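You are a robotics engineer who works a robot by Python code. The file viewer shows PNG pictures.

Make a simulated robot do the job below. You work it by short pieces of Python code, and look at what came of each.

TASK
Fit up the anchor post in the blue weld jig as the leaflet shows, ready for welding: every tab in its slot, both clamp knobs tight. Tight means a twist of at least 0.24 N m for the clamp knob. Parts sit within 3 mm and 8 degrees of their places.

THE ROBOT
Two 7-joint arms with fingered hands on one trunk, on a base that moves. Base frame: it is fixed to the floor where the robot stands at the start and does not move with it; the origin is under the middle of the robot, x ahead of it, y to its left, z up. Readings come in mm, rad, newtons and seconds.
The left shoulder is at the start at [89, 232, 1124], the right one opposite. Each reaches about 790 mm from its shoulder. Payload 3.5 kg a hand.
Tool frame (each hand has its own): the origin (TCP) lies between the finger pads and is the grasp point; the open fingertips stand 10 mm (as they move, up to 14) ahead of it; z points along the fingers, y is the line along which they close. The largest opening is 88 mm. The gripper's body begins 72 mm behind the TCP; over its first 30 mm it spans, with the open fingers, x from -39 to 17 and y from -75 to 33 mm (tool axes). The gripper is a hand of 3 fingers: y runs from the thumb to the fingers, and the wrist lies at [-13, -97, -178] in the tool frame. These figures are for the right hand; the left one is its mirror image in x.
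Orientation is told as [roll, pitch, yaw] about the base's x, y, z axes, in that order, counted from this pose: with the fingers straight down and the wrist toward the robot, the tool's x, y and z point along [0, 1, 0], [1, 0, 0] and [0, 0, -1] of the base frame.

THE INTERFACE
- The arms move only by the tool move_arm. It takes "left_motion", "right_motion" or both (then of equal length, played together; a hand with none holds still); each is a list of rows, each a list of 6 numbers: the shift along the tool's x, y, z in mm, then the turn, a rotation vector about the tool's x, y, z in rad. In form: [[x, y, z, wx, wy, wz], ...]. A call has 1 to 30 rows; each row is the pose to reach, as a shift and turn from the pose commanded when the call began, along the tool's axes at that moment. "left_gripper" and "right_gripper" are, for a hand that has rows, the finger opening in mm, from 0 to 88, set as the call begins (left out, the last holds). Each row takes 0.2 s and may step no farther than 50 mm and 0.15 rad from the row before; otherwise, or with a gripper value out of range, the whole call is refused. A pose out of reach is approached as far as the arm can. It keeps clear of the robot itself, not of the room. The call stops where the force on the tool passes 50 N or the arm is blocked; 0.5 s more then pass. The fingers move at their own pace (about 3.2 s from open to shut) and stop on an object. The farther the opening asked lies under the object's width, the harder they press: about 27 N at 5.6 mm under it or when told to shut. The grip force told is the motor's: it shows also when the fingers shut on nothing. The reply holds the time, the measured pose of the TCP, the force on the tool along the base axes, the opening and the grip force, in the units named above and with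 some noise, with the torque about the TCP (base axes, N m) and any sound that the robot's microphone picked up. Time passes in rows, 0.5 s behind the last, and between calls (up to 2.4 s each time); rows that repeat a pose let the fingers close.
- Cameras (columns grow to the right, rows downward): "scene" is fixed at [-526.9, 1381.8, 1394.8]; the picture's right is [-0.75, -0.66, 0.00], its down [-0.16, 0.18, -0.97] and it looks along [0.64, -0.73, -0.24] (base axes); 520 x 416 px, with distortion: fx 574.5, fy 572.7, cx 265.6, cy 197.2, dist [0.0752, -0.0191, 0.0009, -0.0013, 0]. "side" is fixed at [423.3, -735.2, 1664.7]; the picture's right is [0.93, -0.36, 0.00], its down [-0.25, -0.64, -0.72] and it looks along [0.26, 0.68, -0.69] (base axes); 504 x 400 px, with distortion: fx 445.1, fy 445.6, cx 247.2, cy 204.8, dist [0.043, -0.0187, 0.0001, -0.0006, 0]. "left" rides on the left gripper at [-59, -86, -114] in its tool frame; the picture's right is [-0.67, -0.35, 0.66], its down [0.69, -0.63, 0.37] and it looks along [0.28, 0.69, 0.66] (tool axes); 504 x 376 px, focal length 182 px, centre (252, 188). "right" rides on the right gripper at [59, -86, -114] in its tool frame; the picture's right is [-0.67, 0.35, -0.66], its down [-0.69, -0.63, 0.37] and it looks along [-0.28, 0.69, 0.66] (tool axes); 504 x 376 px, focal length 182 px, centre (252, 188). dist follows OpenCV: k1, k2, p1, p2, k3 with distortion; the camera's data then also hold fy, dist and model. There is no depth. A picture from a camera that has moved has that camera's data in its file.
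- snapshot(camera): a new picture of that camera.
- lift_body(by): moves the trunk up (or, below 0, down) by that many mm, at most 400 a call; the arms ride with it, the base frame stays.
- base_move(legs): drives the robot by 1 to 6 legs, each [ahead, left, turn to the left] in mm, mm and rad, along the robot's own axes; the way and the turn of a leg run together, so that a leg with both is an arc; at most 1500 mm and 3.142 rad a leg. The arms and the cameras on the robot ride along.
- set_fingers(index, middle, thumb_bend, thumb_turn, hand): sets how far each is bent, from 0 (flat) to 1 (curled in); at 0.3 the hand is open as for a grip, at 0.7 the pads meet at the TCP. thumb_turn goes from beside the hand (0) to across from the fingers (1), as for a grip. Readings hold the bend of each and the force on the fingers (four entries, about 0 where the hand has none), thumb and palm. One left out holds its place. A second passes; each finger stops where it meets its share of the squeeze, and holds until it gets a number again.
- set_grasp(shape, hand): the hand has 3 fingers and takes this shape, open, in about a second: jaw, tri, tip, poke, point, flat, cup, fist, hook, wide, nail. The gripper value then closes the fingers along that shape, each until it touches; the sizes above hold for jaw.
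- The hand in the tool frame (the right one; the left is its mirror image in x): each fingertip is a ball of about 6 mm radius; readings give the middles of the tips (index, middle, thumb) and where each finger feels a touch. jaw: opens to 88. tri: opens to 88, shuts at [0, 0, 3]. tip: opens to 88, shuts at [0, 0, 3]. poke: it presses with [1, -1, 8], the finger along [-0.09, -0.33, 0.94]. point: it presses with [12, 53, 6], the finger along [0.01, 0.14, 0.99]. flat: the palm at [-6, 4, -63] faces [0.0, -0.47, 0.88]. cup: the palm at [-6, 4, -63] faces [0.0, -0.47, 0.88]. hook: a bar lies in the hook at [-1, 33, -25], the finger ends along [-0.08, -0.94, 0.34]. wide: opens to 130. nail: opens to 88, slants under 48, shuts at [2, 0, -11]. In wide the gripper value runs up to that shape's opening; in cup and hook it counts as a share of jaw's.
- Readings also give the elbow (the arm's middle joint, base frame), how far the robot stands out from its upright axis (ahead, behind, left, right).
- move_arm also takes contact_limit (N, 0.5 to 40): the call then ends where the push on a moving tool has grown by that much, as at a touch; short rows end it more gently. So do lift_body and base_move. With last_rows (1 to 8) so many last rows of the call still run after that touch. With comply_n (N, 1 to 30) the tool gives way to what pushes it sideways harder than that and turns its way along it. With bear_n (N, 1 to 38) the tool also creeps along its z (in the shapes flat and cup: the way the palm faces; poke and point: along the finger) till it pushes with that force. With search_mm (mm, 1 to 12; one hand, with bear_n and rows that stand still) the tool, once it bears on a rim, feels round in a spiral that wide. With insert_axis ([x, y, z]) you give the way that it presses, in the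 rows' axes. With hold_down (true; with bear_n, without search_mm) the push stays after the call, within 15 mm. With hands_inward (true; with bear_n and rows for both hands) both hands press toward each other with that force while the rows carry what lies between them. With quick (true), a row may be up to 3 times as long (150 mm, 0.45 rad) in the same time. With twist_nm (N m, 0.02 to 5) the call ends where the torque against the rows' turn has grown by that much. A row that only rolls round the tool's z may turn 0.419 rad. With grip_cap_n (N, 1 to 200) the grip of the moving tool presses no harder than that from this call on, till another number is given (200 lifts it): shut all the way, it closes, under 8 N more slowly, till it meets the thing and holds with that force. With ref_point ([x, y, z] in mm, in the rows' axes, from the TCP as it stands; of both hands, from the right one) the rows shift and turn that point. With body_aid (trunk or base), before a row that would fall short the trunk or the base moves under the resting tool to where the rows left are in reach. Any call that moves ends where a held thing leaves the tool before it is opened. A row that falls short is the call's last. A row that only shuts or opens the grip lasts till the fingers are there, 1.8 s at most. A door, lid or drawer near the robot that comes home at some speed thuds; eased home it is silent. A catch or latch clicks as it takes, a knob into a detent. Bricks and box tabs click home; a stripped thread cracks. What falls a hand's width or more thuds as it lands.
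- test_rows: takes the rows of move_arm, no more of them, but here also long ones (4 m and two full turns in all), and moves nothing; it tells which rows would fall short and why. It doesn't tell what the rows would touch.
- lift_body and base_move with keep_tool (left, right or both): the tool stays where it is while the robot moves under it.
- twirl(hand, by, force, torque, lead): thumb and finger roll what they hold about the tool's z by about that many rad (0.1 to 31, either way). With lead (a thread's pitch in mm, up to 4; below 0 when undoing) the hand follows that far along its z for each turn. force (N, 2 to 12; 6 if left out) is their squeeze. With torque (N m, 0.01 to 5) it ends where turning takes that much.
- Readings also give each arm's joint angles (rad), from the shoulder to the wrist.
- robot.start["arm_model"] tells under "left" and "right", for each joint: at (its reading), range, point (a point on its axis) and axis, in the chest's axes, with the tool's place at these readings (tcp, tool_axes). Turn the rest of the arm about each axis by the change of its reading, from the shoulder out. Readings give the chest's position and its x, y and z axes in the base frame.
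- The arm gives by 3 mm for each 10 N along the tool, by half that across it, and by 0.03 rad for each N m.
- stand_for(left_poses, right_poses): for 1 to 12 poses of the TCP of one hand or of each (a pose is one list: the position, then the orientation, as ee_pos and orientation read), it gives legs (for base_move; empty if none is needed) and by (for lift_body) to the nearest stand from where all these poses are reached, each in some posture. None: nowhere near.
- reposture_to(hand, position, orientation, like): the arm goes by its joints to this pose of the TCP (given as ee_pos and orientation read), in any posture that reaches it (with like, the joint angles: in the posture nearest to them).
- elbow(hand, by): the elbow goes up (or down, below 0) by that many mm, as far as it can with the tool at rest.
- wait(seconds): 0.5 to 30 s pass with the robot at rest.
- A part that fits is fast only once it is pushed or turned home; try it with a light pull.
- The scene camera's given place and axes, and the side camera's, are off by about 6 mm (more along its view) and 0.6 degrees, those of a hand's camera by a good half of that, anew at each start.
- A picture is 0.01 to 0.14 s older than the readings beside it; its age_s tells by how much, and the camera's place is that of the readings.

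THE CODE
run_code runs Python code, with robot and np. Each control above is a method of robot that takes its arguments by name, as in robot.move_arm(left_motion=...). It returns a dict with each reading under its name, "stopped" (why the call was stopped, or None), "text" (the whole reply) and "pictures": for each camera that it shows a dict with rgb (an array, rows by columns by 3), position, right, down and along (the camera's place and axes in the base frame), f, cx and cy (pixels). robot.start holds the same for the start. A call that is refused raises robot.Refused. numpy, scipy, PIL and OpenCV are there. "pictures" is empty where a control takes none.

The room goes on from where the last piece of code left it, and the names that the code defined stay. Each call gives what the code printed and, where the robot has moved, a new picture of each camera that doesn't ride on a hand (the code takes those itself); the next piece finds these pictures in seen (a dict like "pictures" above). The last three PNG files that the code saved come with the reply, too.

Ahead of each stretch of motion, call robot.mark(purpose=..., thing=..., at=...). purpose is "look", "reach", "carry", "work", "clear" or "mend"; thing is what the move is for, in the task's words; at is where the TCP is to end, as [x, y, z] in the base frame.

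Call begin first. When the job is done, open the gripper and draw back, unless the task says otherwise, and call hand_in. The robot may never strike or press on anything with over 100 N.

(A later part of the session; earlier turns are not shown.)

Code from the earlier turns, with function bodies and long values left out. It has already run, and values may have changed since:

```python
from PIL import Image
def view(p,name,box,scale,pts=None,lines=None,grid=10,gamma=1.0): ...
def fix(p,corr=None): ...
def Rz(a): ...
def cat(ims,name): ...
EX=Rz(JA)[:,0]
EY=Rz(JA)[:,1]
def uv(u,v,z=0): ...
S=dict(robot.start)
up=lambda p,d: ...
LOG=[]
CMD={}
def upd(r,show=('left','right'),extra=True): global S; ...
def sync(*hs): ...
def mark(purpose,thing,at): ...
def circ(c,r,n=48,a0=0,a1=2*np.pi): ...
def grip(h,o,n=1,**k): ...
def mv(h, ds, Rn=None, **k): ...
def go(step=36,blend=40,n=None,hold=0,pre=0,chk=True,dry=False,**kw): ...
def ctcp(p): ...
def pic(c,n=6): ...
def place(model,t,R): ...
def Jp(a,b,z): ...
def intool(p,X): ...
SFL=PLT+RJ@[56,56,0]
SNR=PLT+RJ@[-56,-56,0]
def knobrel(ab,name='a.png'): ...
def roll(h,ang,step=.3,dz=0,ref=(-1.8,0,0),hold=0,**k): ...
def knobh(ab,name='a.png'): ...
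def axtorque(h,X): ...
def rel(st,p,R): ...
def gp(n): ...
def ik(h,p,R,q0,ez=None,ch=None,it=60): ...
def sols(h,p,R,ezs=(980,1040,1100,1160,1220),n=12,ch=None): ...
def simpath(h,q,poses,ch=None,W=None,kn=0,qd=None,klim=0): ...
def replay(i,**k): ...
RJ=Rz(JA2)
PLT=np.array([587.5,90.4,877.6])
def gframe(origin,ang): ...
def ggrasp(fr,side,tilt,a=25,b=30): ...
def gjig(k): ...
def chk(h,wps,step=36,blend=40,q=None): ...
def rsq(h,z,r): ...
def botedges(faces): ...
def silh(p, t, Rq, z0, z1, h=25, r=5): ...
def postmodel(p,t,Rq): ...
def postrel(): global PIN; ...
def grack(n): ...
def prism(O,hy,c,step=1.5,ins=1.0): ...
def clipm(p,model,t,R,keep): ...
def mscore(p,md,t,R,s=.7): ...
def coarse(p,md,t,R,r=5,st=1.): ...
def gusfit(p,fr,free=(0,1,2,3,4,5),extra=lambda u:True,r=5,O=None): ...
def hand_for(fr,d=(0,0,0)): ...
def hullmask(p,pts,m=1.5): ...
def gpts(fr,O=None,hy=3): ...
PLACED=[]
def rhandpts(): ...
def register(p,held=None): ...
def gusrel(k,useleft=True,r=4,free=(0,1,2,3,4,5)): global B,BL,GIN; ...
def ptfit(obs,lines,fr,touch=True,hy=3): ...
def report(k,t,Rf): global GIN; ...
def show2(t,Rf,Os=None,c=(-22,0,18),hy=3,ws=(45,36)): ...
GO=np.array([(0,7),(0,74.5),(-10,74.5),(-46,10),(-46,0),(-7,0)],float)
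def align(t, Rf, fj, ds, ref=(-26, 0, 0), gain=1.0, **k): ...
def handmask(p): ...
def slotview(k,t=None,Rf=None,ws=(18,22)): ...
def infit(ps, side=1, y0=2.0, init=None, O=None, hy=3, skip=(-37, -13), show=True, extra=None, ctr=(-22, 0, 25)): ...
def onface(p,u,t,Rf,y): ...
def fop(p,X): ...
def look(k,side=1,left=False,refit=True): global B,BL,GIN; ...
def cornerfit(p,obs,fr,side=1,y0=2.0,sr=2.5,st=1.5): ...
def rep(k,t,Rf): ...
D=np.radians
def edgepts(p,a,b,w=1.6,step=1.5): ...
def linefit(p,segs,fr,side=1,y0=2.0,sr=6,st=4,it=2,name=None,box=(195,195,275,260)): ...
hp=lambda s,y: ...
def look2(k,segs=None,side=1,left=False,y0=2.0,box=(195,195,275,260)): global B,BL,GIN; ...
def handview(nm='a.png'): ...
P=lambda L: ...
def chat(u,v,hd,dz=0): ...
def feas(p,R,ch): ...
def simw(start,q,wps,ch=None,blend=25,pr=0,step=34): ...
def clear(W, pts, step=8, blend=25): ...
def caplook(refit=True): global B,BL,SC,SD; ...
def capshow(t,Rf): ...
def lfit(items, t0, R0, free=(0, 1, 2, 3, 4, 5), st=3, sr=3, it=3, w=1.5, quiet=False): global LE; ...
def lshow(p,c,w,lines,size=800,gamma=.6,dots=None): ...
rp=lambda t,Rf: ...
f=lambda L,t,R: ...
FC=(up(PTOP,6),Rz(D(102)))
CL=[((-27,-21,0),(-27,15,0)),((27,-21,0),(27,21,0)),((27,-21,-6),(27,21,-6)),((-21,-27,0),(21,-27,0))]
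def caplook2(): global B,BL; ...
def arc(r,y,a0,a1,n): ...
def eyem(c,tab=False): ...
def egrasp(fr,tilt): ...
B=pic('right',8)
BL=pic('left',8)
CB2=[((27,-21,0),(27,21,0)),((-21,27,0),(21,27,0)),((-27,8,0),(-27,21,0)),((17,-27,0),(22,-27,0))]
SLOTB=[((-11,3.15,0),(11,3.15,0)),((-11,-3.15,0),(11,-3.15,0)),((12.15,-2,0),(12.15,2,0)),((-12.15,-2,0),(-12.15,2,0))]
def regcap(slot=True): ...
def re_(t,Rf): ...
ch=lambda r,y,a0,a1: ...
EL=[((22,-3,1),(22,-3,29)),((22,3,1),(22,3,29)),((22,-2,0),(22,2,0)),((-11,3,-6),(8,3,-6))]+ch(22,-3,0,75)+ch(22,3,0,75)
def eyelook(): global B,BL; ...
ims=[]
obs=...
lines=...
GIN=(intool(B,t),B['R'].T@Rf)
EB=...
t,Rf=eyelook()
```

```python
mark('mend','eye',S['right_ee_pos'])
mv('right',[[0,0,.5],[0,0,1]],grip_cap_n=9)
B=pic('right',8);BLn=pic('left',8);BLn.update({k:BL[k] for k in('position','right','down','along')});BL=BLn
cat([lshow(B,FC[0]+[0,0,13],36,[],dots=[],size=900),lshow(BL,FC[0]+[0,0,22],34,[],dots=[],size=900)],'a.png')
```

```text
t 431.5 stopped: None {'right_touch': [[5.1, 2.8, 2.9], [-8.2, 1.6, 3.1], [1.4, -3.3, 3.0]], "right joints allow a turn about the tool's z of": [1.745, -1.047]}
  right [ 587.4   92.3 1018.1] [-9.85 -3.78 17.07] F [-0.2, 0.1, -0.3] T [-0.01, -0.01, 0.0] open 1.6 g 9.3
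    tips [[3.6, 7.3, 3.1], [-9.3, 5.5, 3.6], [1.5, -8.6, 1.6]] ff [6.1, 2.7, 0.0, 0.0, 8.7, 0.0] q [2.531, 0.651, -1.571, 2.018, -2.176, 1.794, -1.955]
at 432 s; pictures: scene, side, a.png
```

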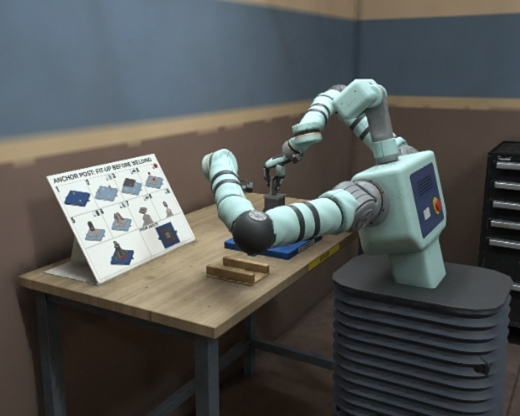

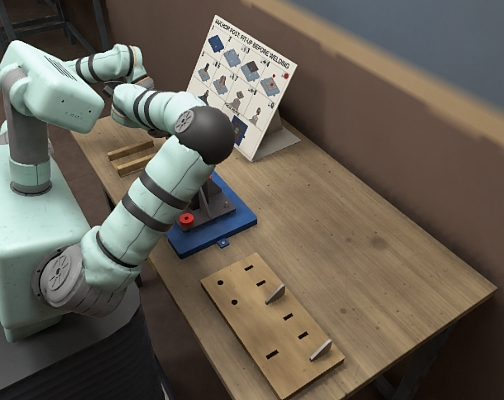

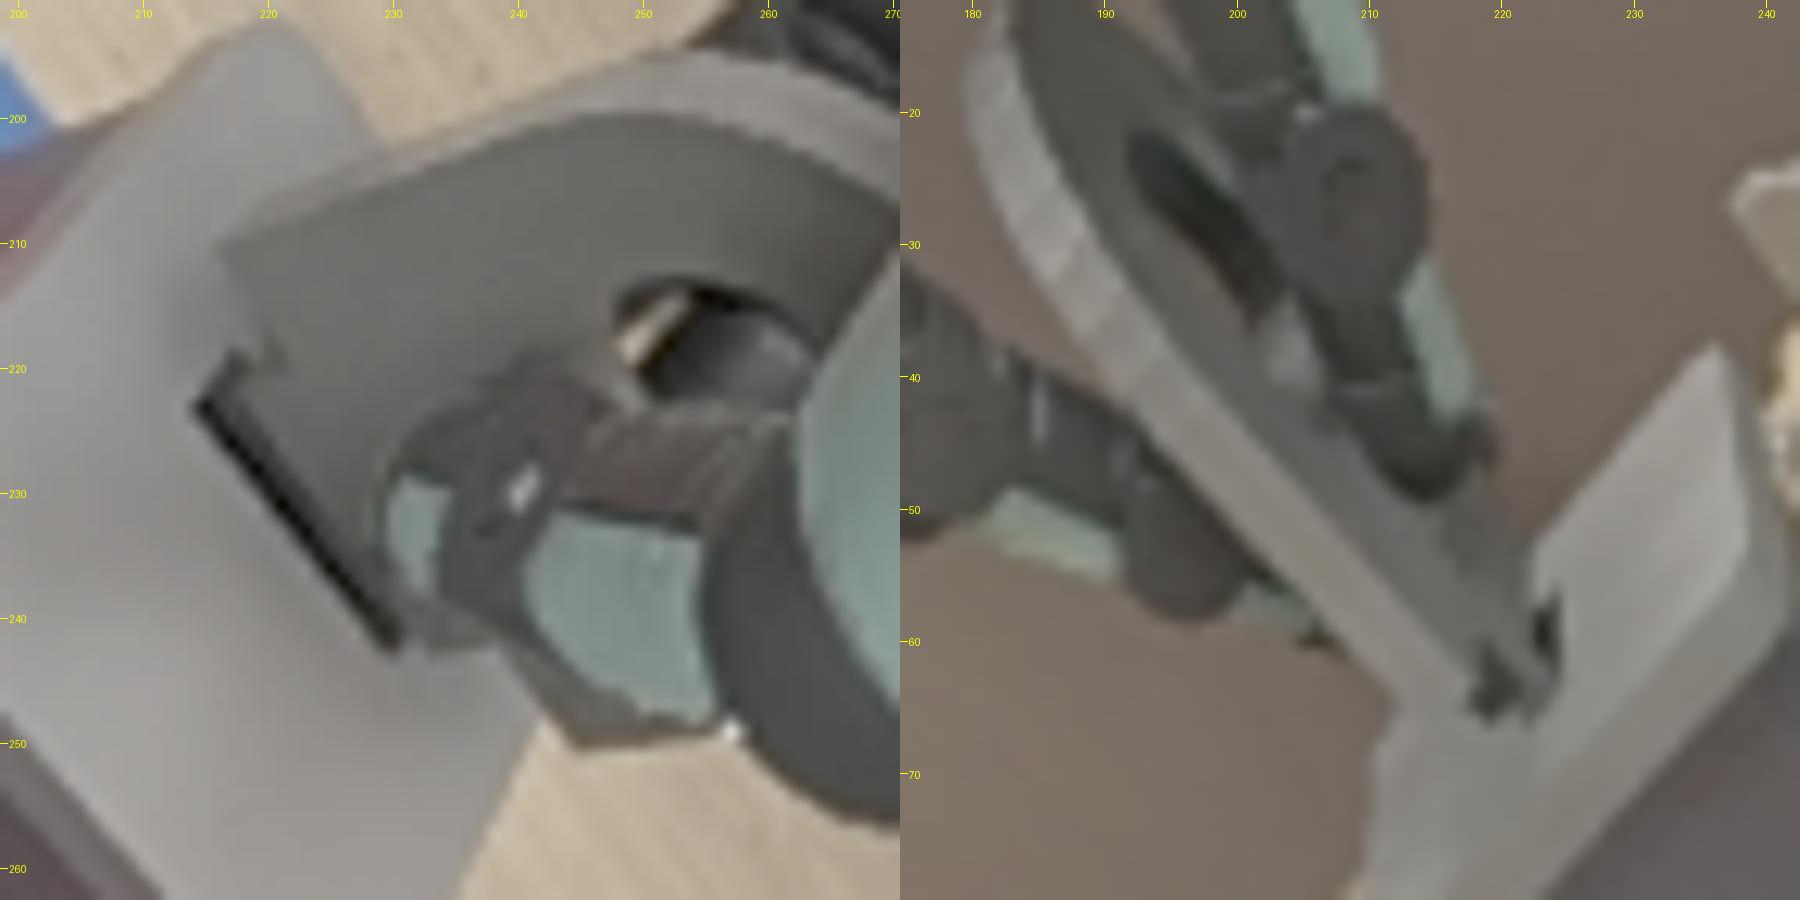

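```python
tb,_=lfit([(B,CB2[:2]+[((-27,12,0),(-27,21,0)),((18,-27,0),(22,-27,0))])],FC[0]+[-1.2,-.3,.6],FC[1],free=(0,1,2),w=1.5,st=1.5);B['position']=B['position']-(tb-FC[0])
obs=[(B,(22,3,0),(215.8,210.3)),(B,(-22,3,0),(244.7,250.8)),(B,(12,3,-6),(216.7,221.8)),(B,(-12,3,-6),(232.7,243)),(BL,(22,3,0),(217.7,62.8))]
lines=[(B,(22,-3,0),(22,-3,30),(235,200.3)),(B,(22,3,0),(22,3,30),(235,203)),(BL,(22,-3,0),(22,-3,30),(200,51.8)),(BL,(22,3,0),(22,3,30),(205,49.3))]
t,Rf=ptfit(obs,lines,(ctcp(B)+B['R']@GIN[0],Rz(D(-3))@FC[1]),touch=False);re_(t,Rf)
EB=[((22,-3,1),(22,-3,29)),((22,3,1),(22,3,29)),((-22,3,1),(-22,3,9)),((-21,3,0),(-14,3,0)),((14,3,0),(21,3,0)),((-11,3,-6),(9,3,-6)),((-12,3,-5),(-12,3,-1))]+ch(22,-3,0,45)+ch(22,3,0,45)
t,Rf=lfit([(B,EB),(BL,EL)],t,Rf,w=1.2);re_(t,Rf)
GIN=(intool(B,t),B['R'].T@Rf)
upd(robot.wait(seconds=.5),show=['right']);sync('right')
t,Rf=eyelook()
```

```text
x [-0.23  0.05 -0.87] res [(21, 0.01), (34, -0.0), (7, 0.0), (3, -0.03)]
res [-0.9  0.3 -1.  -0.1  1.4 -0.3  0.5  0.2  0.2 -0.4  0.3 -0.2 -0.1  0.4]
tab tip rel. slot (u,v,z) [ 0.3  -0.24  4.07] turn [-1.85  0.77 -4.29] tcp in eye [ 1.49 -1.03 14.93]
x [ 0.17 -0.16 -0.4  -1.1  -3.56 -0.83] res [(18, 0.1), (18, 0.02), (5, -0.02), (6, 0.36), (6, 0.18), (11, -0.39), (3, -0.04), (5, -0.22), (4, -0.35), (6, -0.34), (5, 0.08), (5, 0.02), (6, 0.01), (18, -0.24), (19, 0.09), (2, -0.35), (6, -0.39), (5, -0.48), (5, -0.22), (5, -0.06), (4, 0.01), (3, 0.11), (5, 0.14), (5, 0.24), (5, 0.26), (4, 0.23), (3, 0.28)]
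tab tip rel. slot (u,v,z) [ 0.77 -0.63  3.69] turn [-3.54 -2.54 -5.18] tcp in eye [ 1.27 -1.75 15.3 ]
t 432.0 stopped: None {'left_mean force': [0.01, 0.03, 0.35], 'right_mean force': [-0.11, -0.53, -1.04], 'right_touch': [[5.3, 3.2, 3.2], [-9.2, 0.9, 3.4], [0.2, -3.8, 2.7]]}
  right [ 587.4   92.3 1018.1] [-9.85 -3.78 17.07] F [-0.2, -0.1, -1.1] T [0.01, 0.01, -0.02] open 1.7 g 9.2
    tips [[3.6, 7.3, 3.1], [-9.3, 5.5, 3.6], [1.5, -8.6, 1.6]] ff [5.6, 2.1, 0.0, 0.0, 8.0, 0.0] q [2.531, 0.651, -1.571, 2.018, -2.176, 1.794, -1.955]
x [-0.24  0.09 -0.82] res [(21, 0.02), (34, 0.0), (7, -0.0), (3, -0.05)]
x [ 0.05 -0.04] res [(20, -0.06), (23, 0.05), (7, 0.2), (4, -0.13)]
tab tip rel. slot (u,v,z) [ 0.77 -0.67  3.63] turn [-3.54 -2.54 -5.18] tcp in eye [ 1.27 -1.75 15.3 ]
x [ 0.08 -0.16 -0.09  1.07  0.34  2.3 ] res [(18, 0.03), (18, 0.03), (5, 0.05), (5, 0.41), (6, 0.33), (10, -0.44), (3, -0.13), (3, -0.19), (4, -0.12), (6, -0.36), (5, 0.14), (6, 0.16), (6, -0.12), (19, -0.25), (19, 0.11), (3, 0.03), (5, -0.44), (4, -0.23), (5, -0.12), (5, -0.04), (4, -0.05), (3, 0.0), (5, 0.12), (5, 0.16), (5, 0.22), (4, 0.38), (3, 0.3)]
tab tip rel. slot (u,v,z) [ 0.82 -0.72  3.53] turn [-2.38 -2.45 -2.9 ] tcp in eye [ 1.69 -1.74 15.37]
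at 432 s; pictures: scene, side, a.png
```

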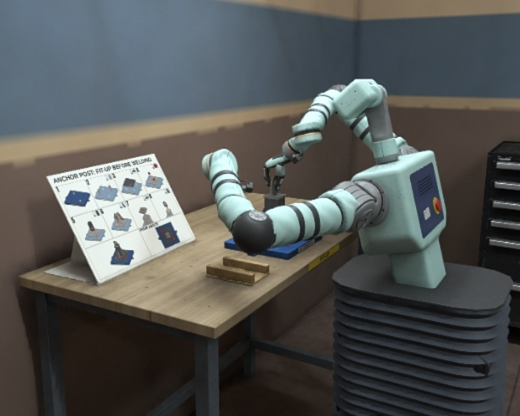

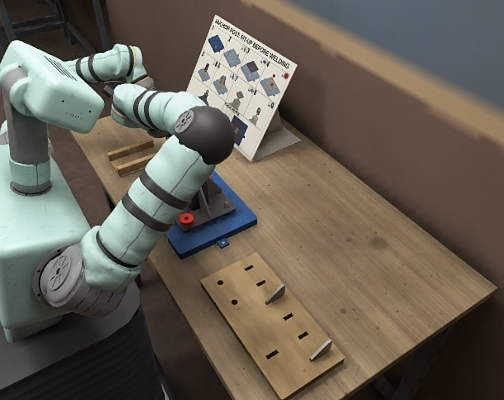

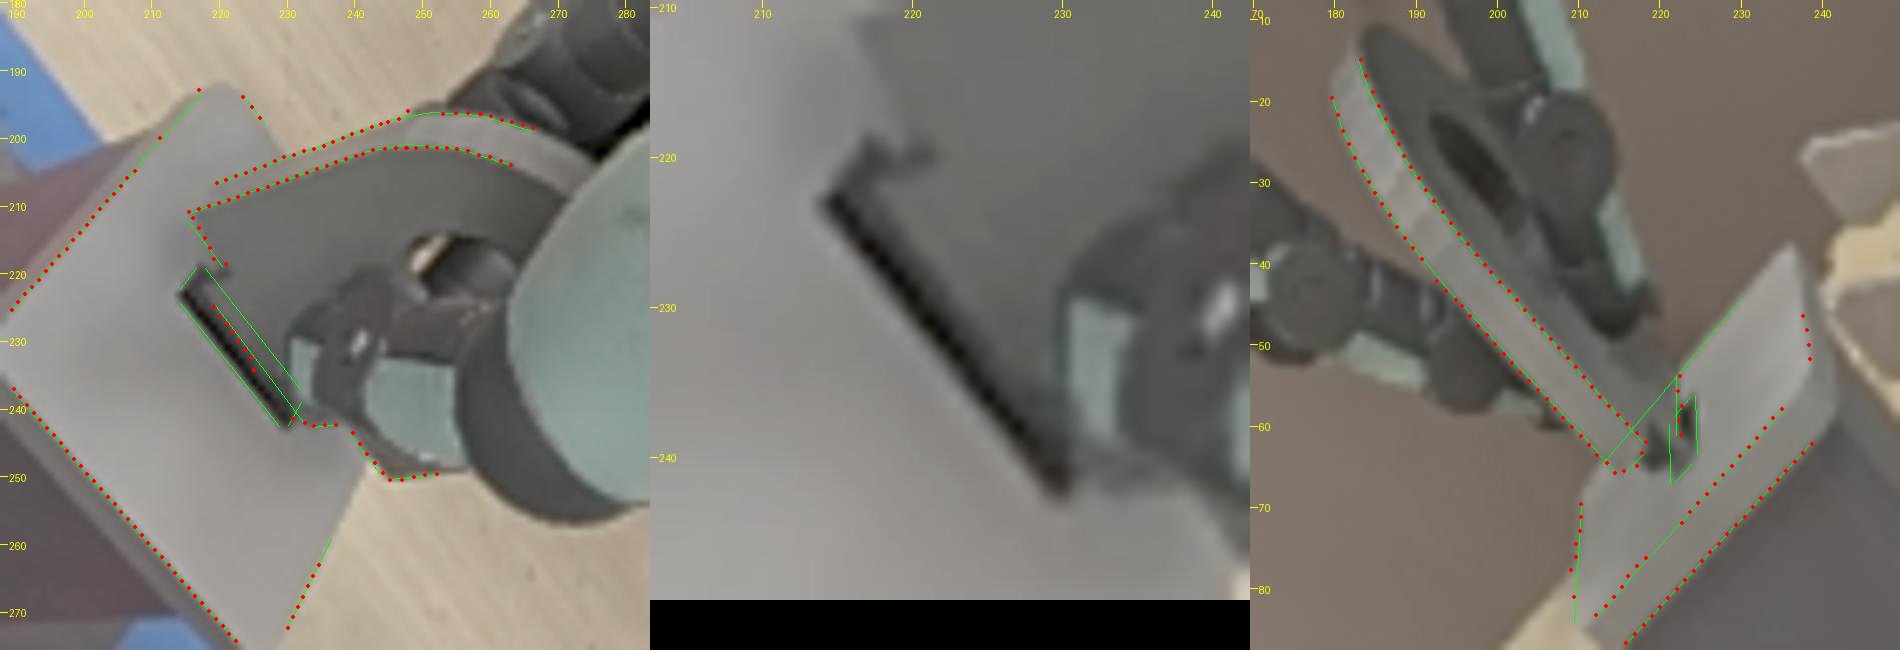

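```python
GIN=(intool(B,t),B['R'].T@Rf)
mark('carry','eye',S['right_ee_pos']+[0,0,-9.5])
align(t,Rf,FC,[(0,0,6+h) for h in (2.5,1,-.5,-2,-3.5)],ref=(0,0,-6),gain=.85,contact_limit=3)
t,Rf=eyelook()
```

```text
t 433.4 stopped: None {'right_touch': [[5.1, 2.9, 2.2], [-9.5, 0.8, 3.5], [-0.4, -3.4, 2.5]], "right joints allow a turn about the tool's z of": [5.411, -1.047]}
  right [ 585.2   92.3 1011.1] [-7.56 -2.23 19.42] F [1.6, 0.7, -0.9] T [0.01, 0.0, 0.02] open 1.1 g 9.4
    tips [[4.8, 6.9, 2.7], [-8.5, 6.5, 2.8], [0.0, -8.7, 2.9]] ff [6.0, 2.6, 0.0, 0.1, 8.0, 0.1] q [2.485, 0.686, -1.546, 2.047, -2.175, 1.744, -1.948]
x [-0.52  0.29 -0.91] res [(22, 0.03), (35, -0.01), (7, 0.03), (3, 0.06)]
x [-0.15  0.  ] res [(15, -0.09), (23, 0.04), (7, 0.14), (4, -0.06)]
tab tip rel. slot (u,v,z) [-0.44 -0.4  -3.66] turn [-0.26 -0.66 -0.44] tcp in eye [ 1.69 -1.74 15.37]
x [ 0.29 -0.07  0.23  1.11 -0.94  1.32] res [(18, -0.02), (17, 0.03), (5, 0.05), (5, -0.05), (6, -0.02), (4, -0.17), (5, -0.06), (6, -0.19), (5, 0.08), (6, 0.06), (6, 0.08), (19, -0.2), (19, 0.16), (3, 0.19), (5, -0.16), (5, -0.14), (4, -0.22), (4, -0.13), (3, -0.07), (5, 0.12), (5, 0.16), (5, 0.18), (4, 0.2), (3, 0.13)]
tab tip rel. slot (u,v,z) [-0.05 -0.43 -3.43] turn [ 0.64 -1.81  0.87] tcp in eye [ 2.02 -1.81 15.08]
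at 433 s; pictures: scene, side, a.png
```

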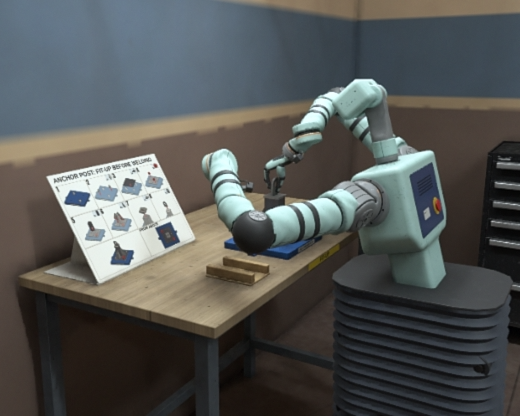

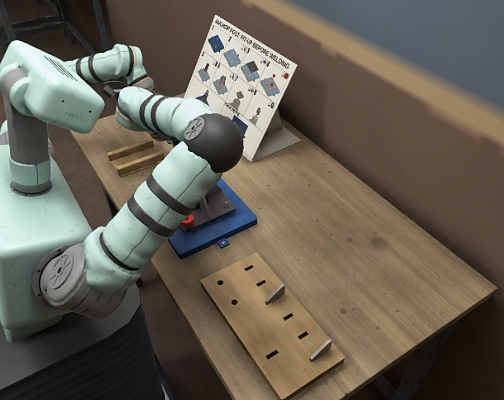

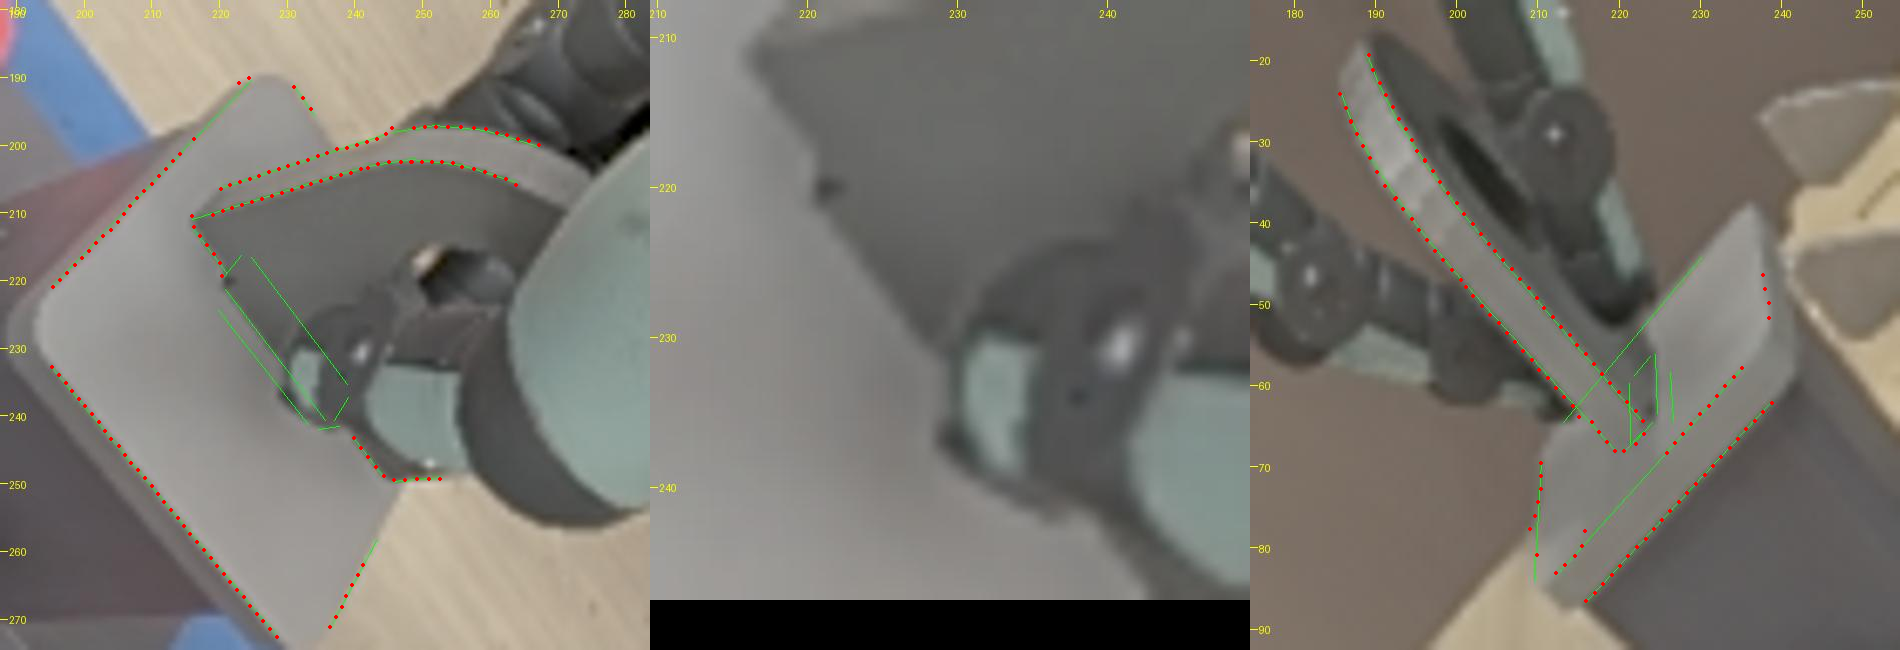

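```python
GIN=(intool(B,t),B['R'].T@Rf)
mark('work','eye',S['right_ee_pos']+[0,0,-2.6])
d=0.6*EX+0.2*EY
mv('right',[d+[0,0,-z] for z in (1.5,3,4,5)],contact_limit=7)
t,Rf=eyelook()
```

```text
t 434.5 stopped: None {'right_touch': [[4.9, 3.0, 2.8], [-9.3, 1.8, 2.8], [-0.4, -4.2, 3.0]], "right joints allow a turn about the tool's z of": [5.411, -1.047]}
  right [ 586.    92.  1008.4] [-7.56 -2.23 19.42] F [-0.6, 0.1, 3.9] T [-0.01, -0.01, -0.03] open 1.0 g 9.0
    tips [[4.8, 6.9, 2.7], [-8.5, 6.5, 2.8], [0.0, -8.7, 2.9]] ff [5.9, 2.9, 0.0, 0.1, 9.0, 0.1] q [2.478, 0.681, -1.552, 2.049, -2.182, 1.738, -1.941]
x [-0.71  0.01 -0.44] res [(21, 0.04), (36, -0.0), (8, -0.0), (3, 0.0)]
x [ 0.41 -0.05] res [(17, -0.18), (23, 0.07), (7, 0.21), (4, -0.11)]
tab tip rel. slot (u,v,z) [ 0.4   0.06 -6.76] turn [ 0.64 -1.81  0.87] tcp in eye [ 2.02 -1.81 15.08]
x [-0.32 -0.09  0.94 -0.9   1.43  0.15] res [(18, -0.0), (17, -0.04), (5, 0.04), (5, -0.01), (6, -0.02), (4, -0.19), (5, -0.05), (6, -0.23), (5, 0.08), (6, 0.14), (6, 0.14), (17, -0.24), (18, 0.18), (3, -0.16), (5, -0.18), (5, -0.2), (4, -0.21), (4, -0.06), (3, 0.15), (5, 0.08), (5, 0.1), (4, 0.12), (4, 0.19), (3, 0.18)]
tab tip rel. slot (u,v,z) [-0.09 -0.02 -5.82] turn [ 0.07 -0.22  1.02] tcp in eye [ 1.88 -1.72 14.21]
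at 434 s; pictures: scene, side, a.png
```

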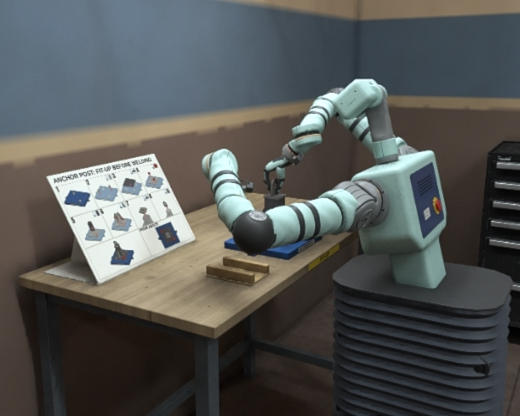

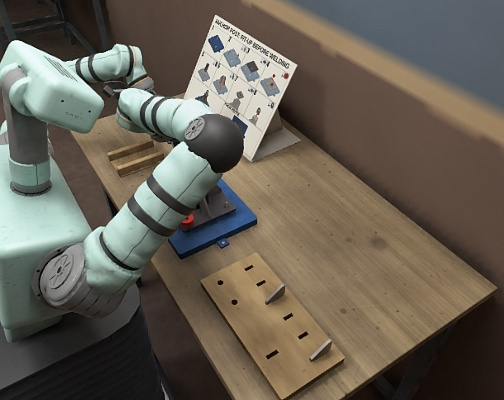

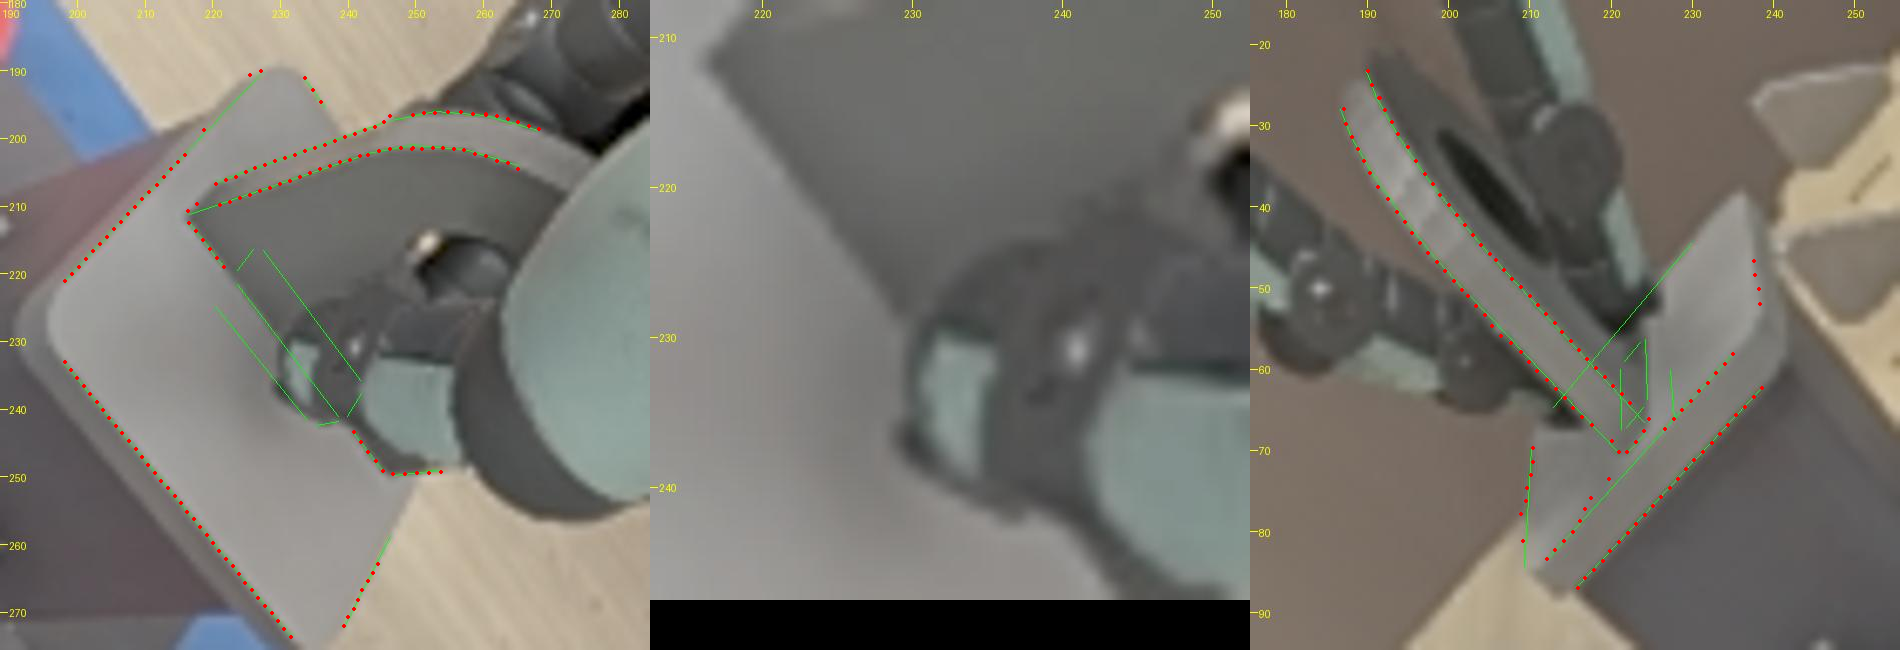

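```python
p0,R0c=CMD['right'];pl,Rl=CMD['left']=S['left_ee_pos'].copy(),S['left_R'].copy()
pe=uv(545,-255,1060)
W=[(up(p0,32)-55*EY,R0c),(pe,R0c)];WL=[(pl-55*EX+45*EY+[0,0,55],Rl)]
go(right=W,left=WL,blend=20,dry=True)
mark('clear','eye',pe)
grip('right',32);sync()
go(right=W,left=WL,step=30,blend=20,right_gripper=70)
B=pic('right',8);BL=pic('left',8);SD=pic('side',12);SC=pic('scene',12)
ims=[]
for p,w in((B,95),(BL,85),(SD,60)):
    ims.append(lshow(p,PLT+[0,0,65],w,[],dots=[],size=660,gamma=.7))
cat(ims,'a.png')
ims=[]
for p,w in((B,95),(BL,85),(SD,60)):
    c=fix(p)['position'];L=place(eyem(FC[1].T@(c-FC[0])),*FC)+place(rsq(27,0,5),*FC)+sum([place(prism(GO,3,g[1].T@(c-g[0])),*g) for g in PLACED],[])+[circ(up(s,20),16) for s in(SFL,SNR)]+place(rsq(75,0,5),PLT,RJ)
    ims.append(lshow(p,PLT+[0,0,65],w,L,dots=[],size=660,gamma=.7))
cat(ims,'b.png')
```

```text
9 rows every row is in reach
left fingertips at the last pose, as now bent (base frame): [[504.0, 299.0, 1007.0], [516.0, 306.0, 1008.0], [465.0, 371.0, 1008.0]]
right fingertips at the last pose, as now bent (base frame): [[592.0, -130.0, 1054.0], [595.0, -143.0, 1056.0], [579.0, -140.0, 1055.0]]
t 436.4 stopped: None {'left_mean force': [-0.26, -0.05, -0.18], 'right_mean force': [0.03, 0.13, 0.44], "right joints allow a turn about the tool's z of": [5.411, -1.047]}
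  right [ 586.    91.9 1008.5] [-7.45 -2.01 19.42] F [0.2, 0.2, -0.4] T [0.02, 0.01, -0.04] open 30.0 g 0.0
    tips [[5.5, 22.0, 3.3], [-9.5, 22.7, 4.6], [-0.2, -23.2, 3.3]] ff [0.1, 0.0, 0.0, 0.0, 0.0, 0.0] q [2.48, 0.681, -1.552, 2.049, -2.18, 1.74, -1.941]
t 439.6 stopped: None {"left joints allow a turn about the tool's z of": [0.175, -2.618], "right joints allow a turn about the tool's z of": [5.585, -0.524]}
  left [ 486.6  337.1 1010.7] [  0.23  -0.11 -58.04] F [0.1, -0.6, 0.3] T [-0.04, -0.01, 0.01] open 71.0 g 0.0
    tips [[-5.1, 41.2, 3.9], [8.9, 40.9, 2.5], [0.0, -40.6, 3.1]] ff [0.0, 0.0, 0.0, 0.1, 0.0, 0.0] q [0.328, 1.581, 0.497, 2.124, 2.705, -1.737, 0.082]
  right [ 586.  -135.7 1058.1] [-7.79 -2.29 19.31] F [-0.8, 0.0, -0.2] T [-0.01, 0.01, 0.01] open 72.5 g 0.0
    tips [[5.7, 41.4, 4.0], [-8.6, 40.8, 4.1], [-1.0, -42.3, 3.6]] ff [0.0, 0.0, 0.1, 0.0, 0.0, 0.1] q [1.983, 1.489, -0.834, 2.515, -2.215, 2.122, -2.539]
   err left [0.6  0.01 1.7 ] [ 0.1   0.06 -0.  ]
   err right [ 0.13  1.44 -1.9 ] [-0.2  -0.13 -0.12]
at 440 s; pictures: scene, side, a.png, b.png
```

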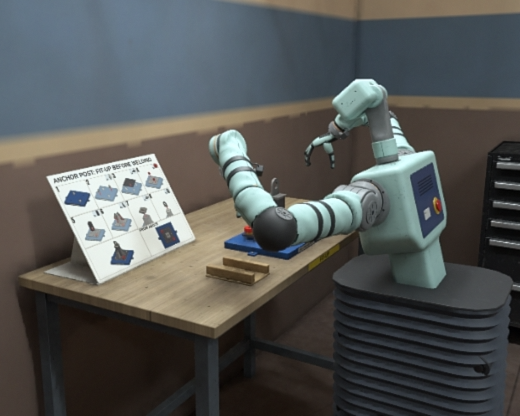

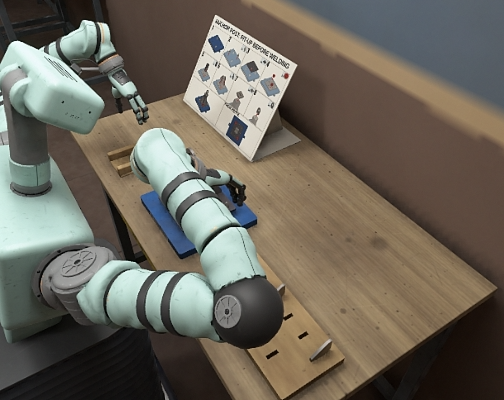

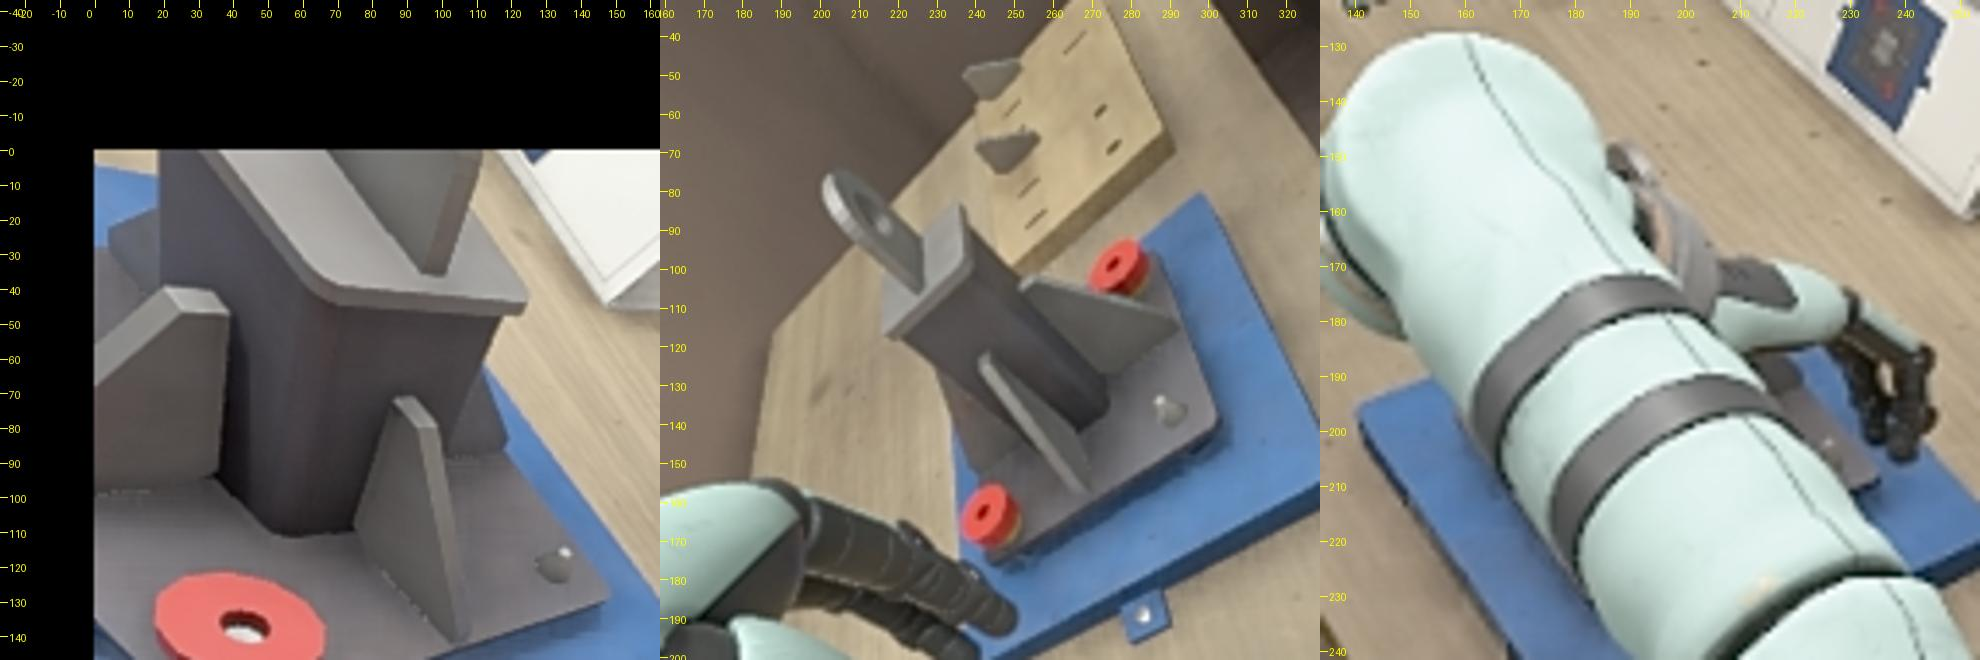

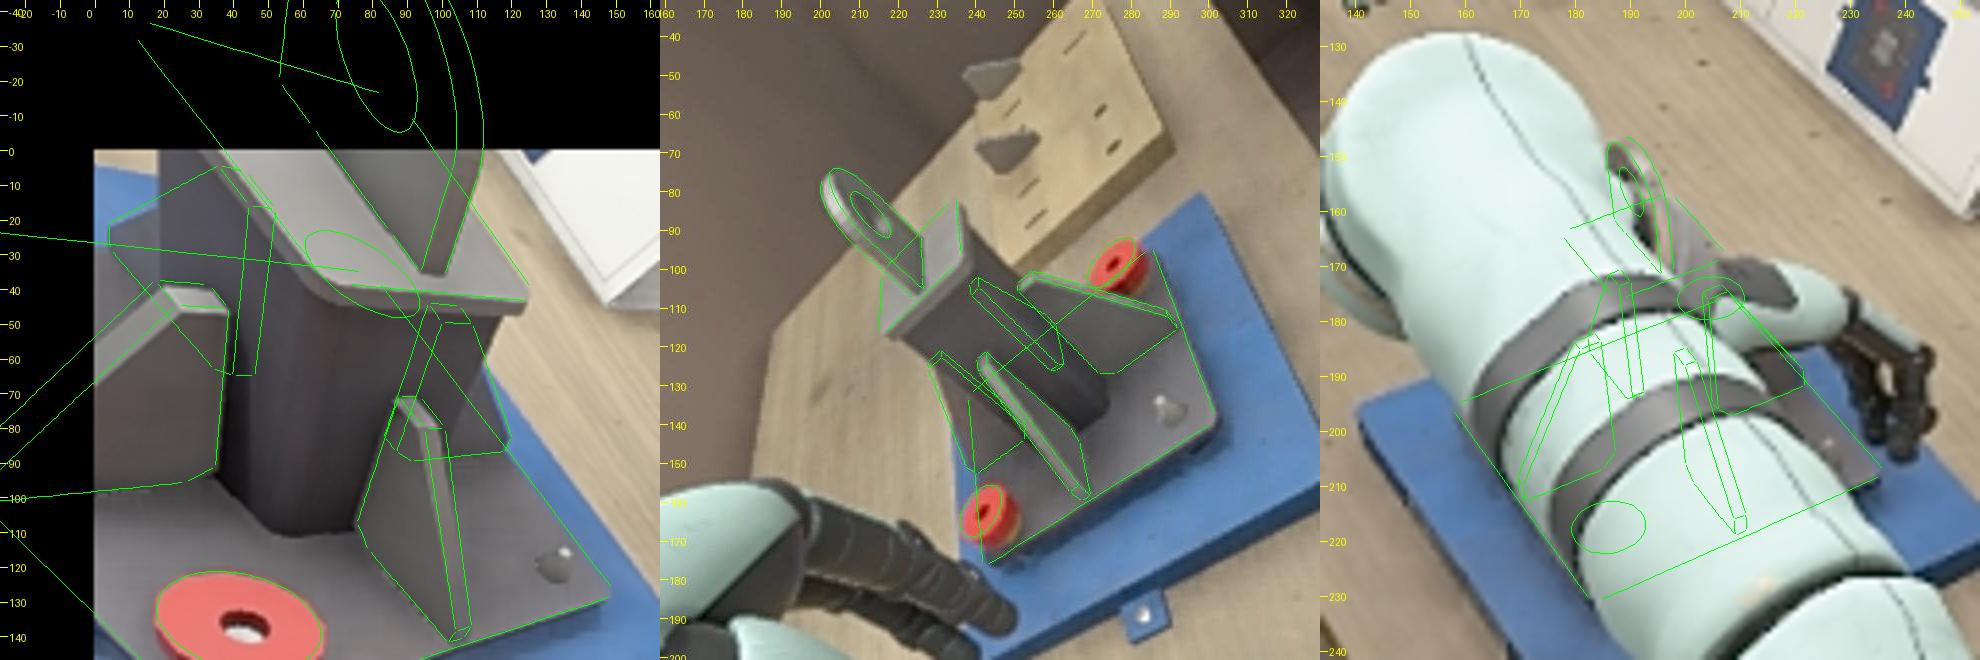

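```python
SC=pic('scene',24);SD=pic('side',24)
view(SC,'/tmp/1.jpg',(45,150,200,285),6,grid=0);i1=Image.open('/tmp/1.jpg').copy()
view(SC,'/tmp/1.jpg',(150,217,186,251),14,grid=0,gamma=.6);i2=Image.open('/tmp/1.jpg').copy()
view(SD,'/tmp/1.jpg',(219,112,255,150),14,grid=0,gamma=.6);cat([i1,i2,Image.open('/tmp/1.jpg').copy()],'a.png')
print('max force seen',max(np.linalg.norm(l[h+'_force']) for l in LOG for h in('left','right')))
print({k:v for l in LOG for k,v in l.items() if 'sound' in k.lower() or 'heard' in k.lower()})
```

```text
max force seen 19.335459653186422
{}
at 440 s; pictures: a.png
```

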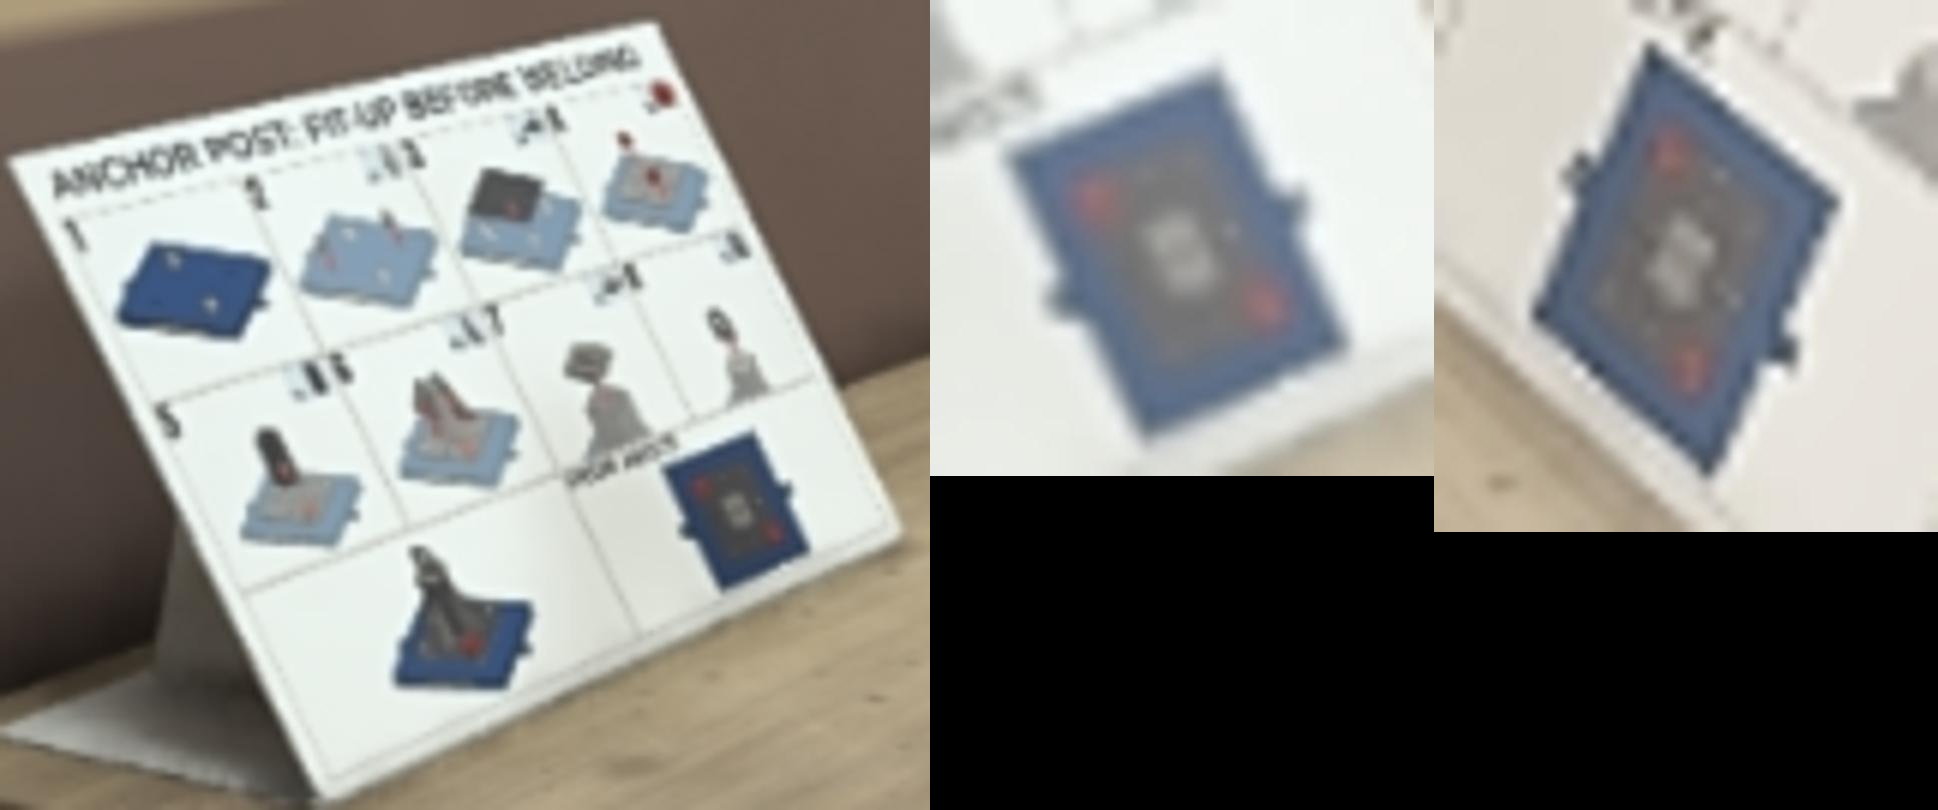

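Request:
hand_in()

```text
Handed in.
```

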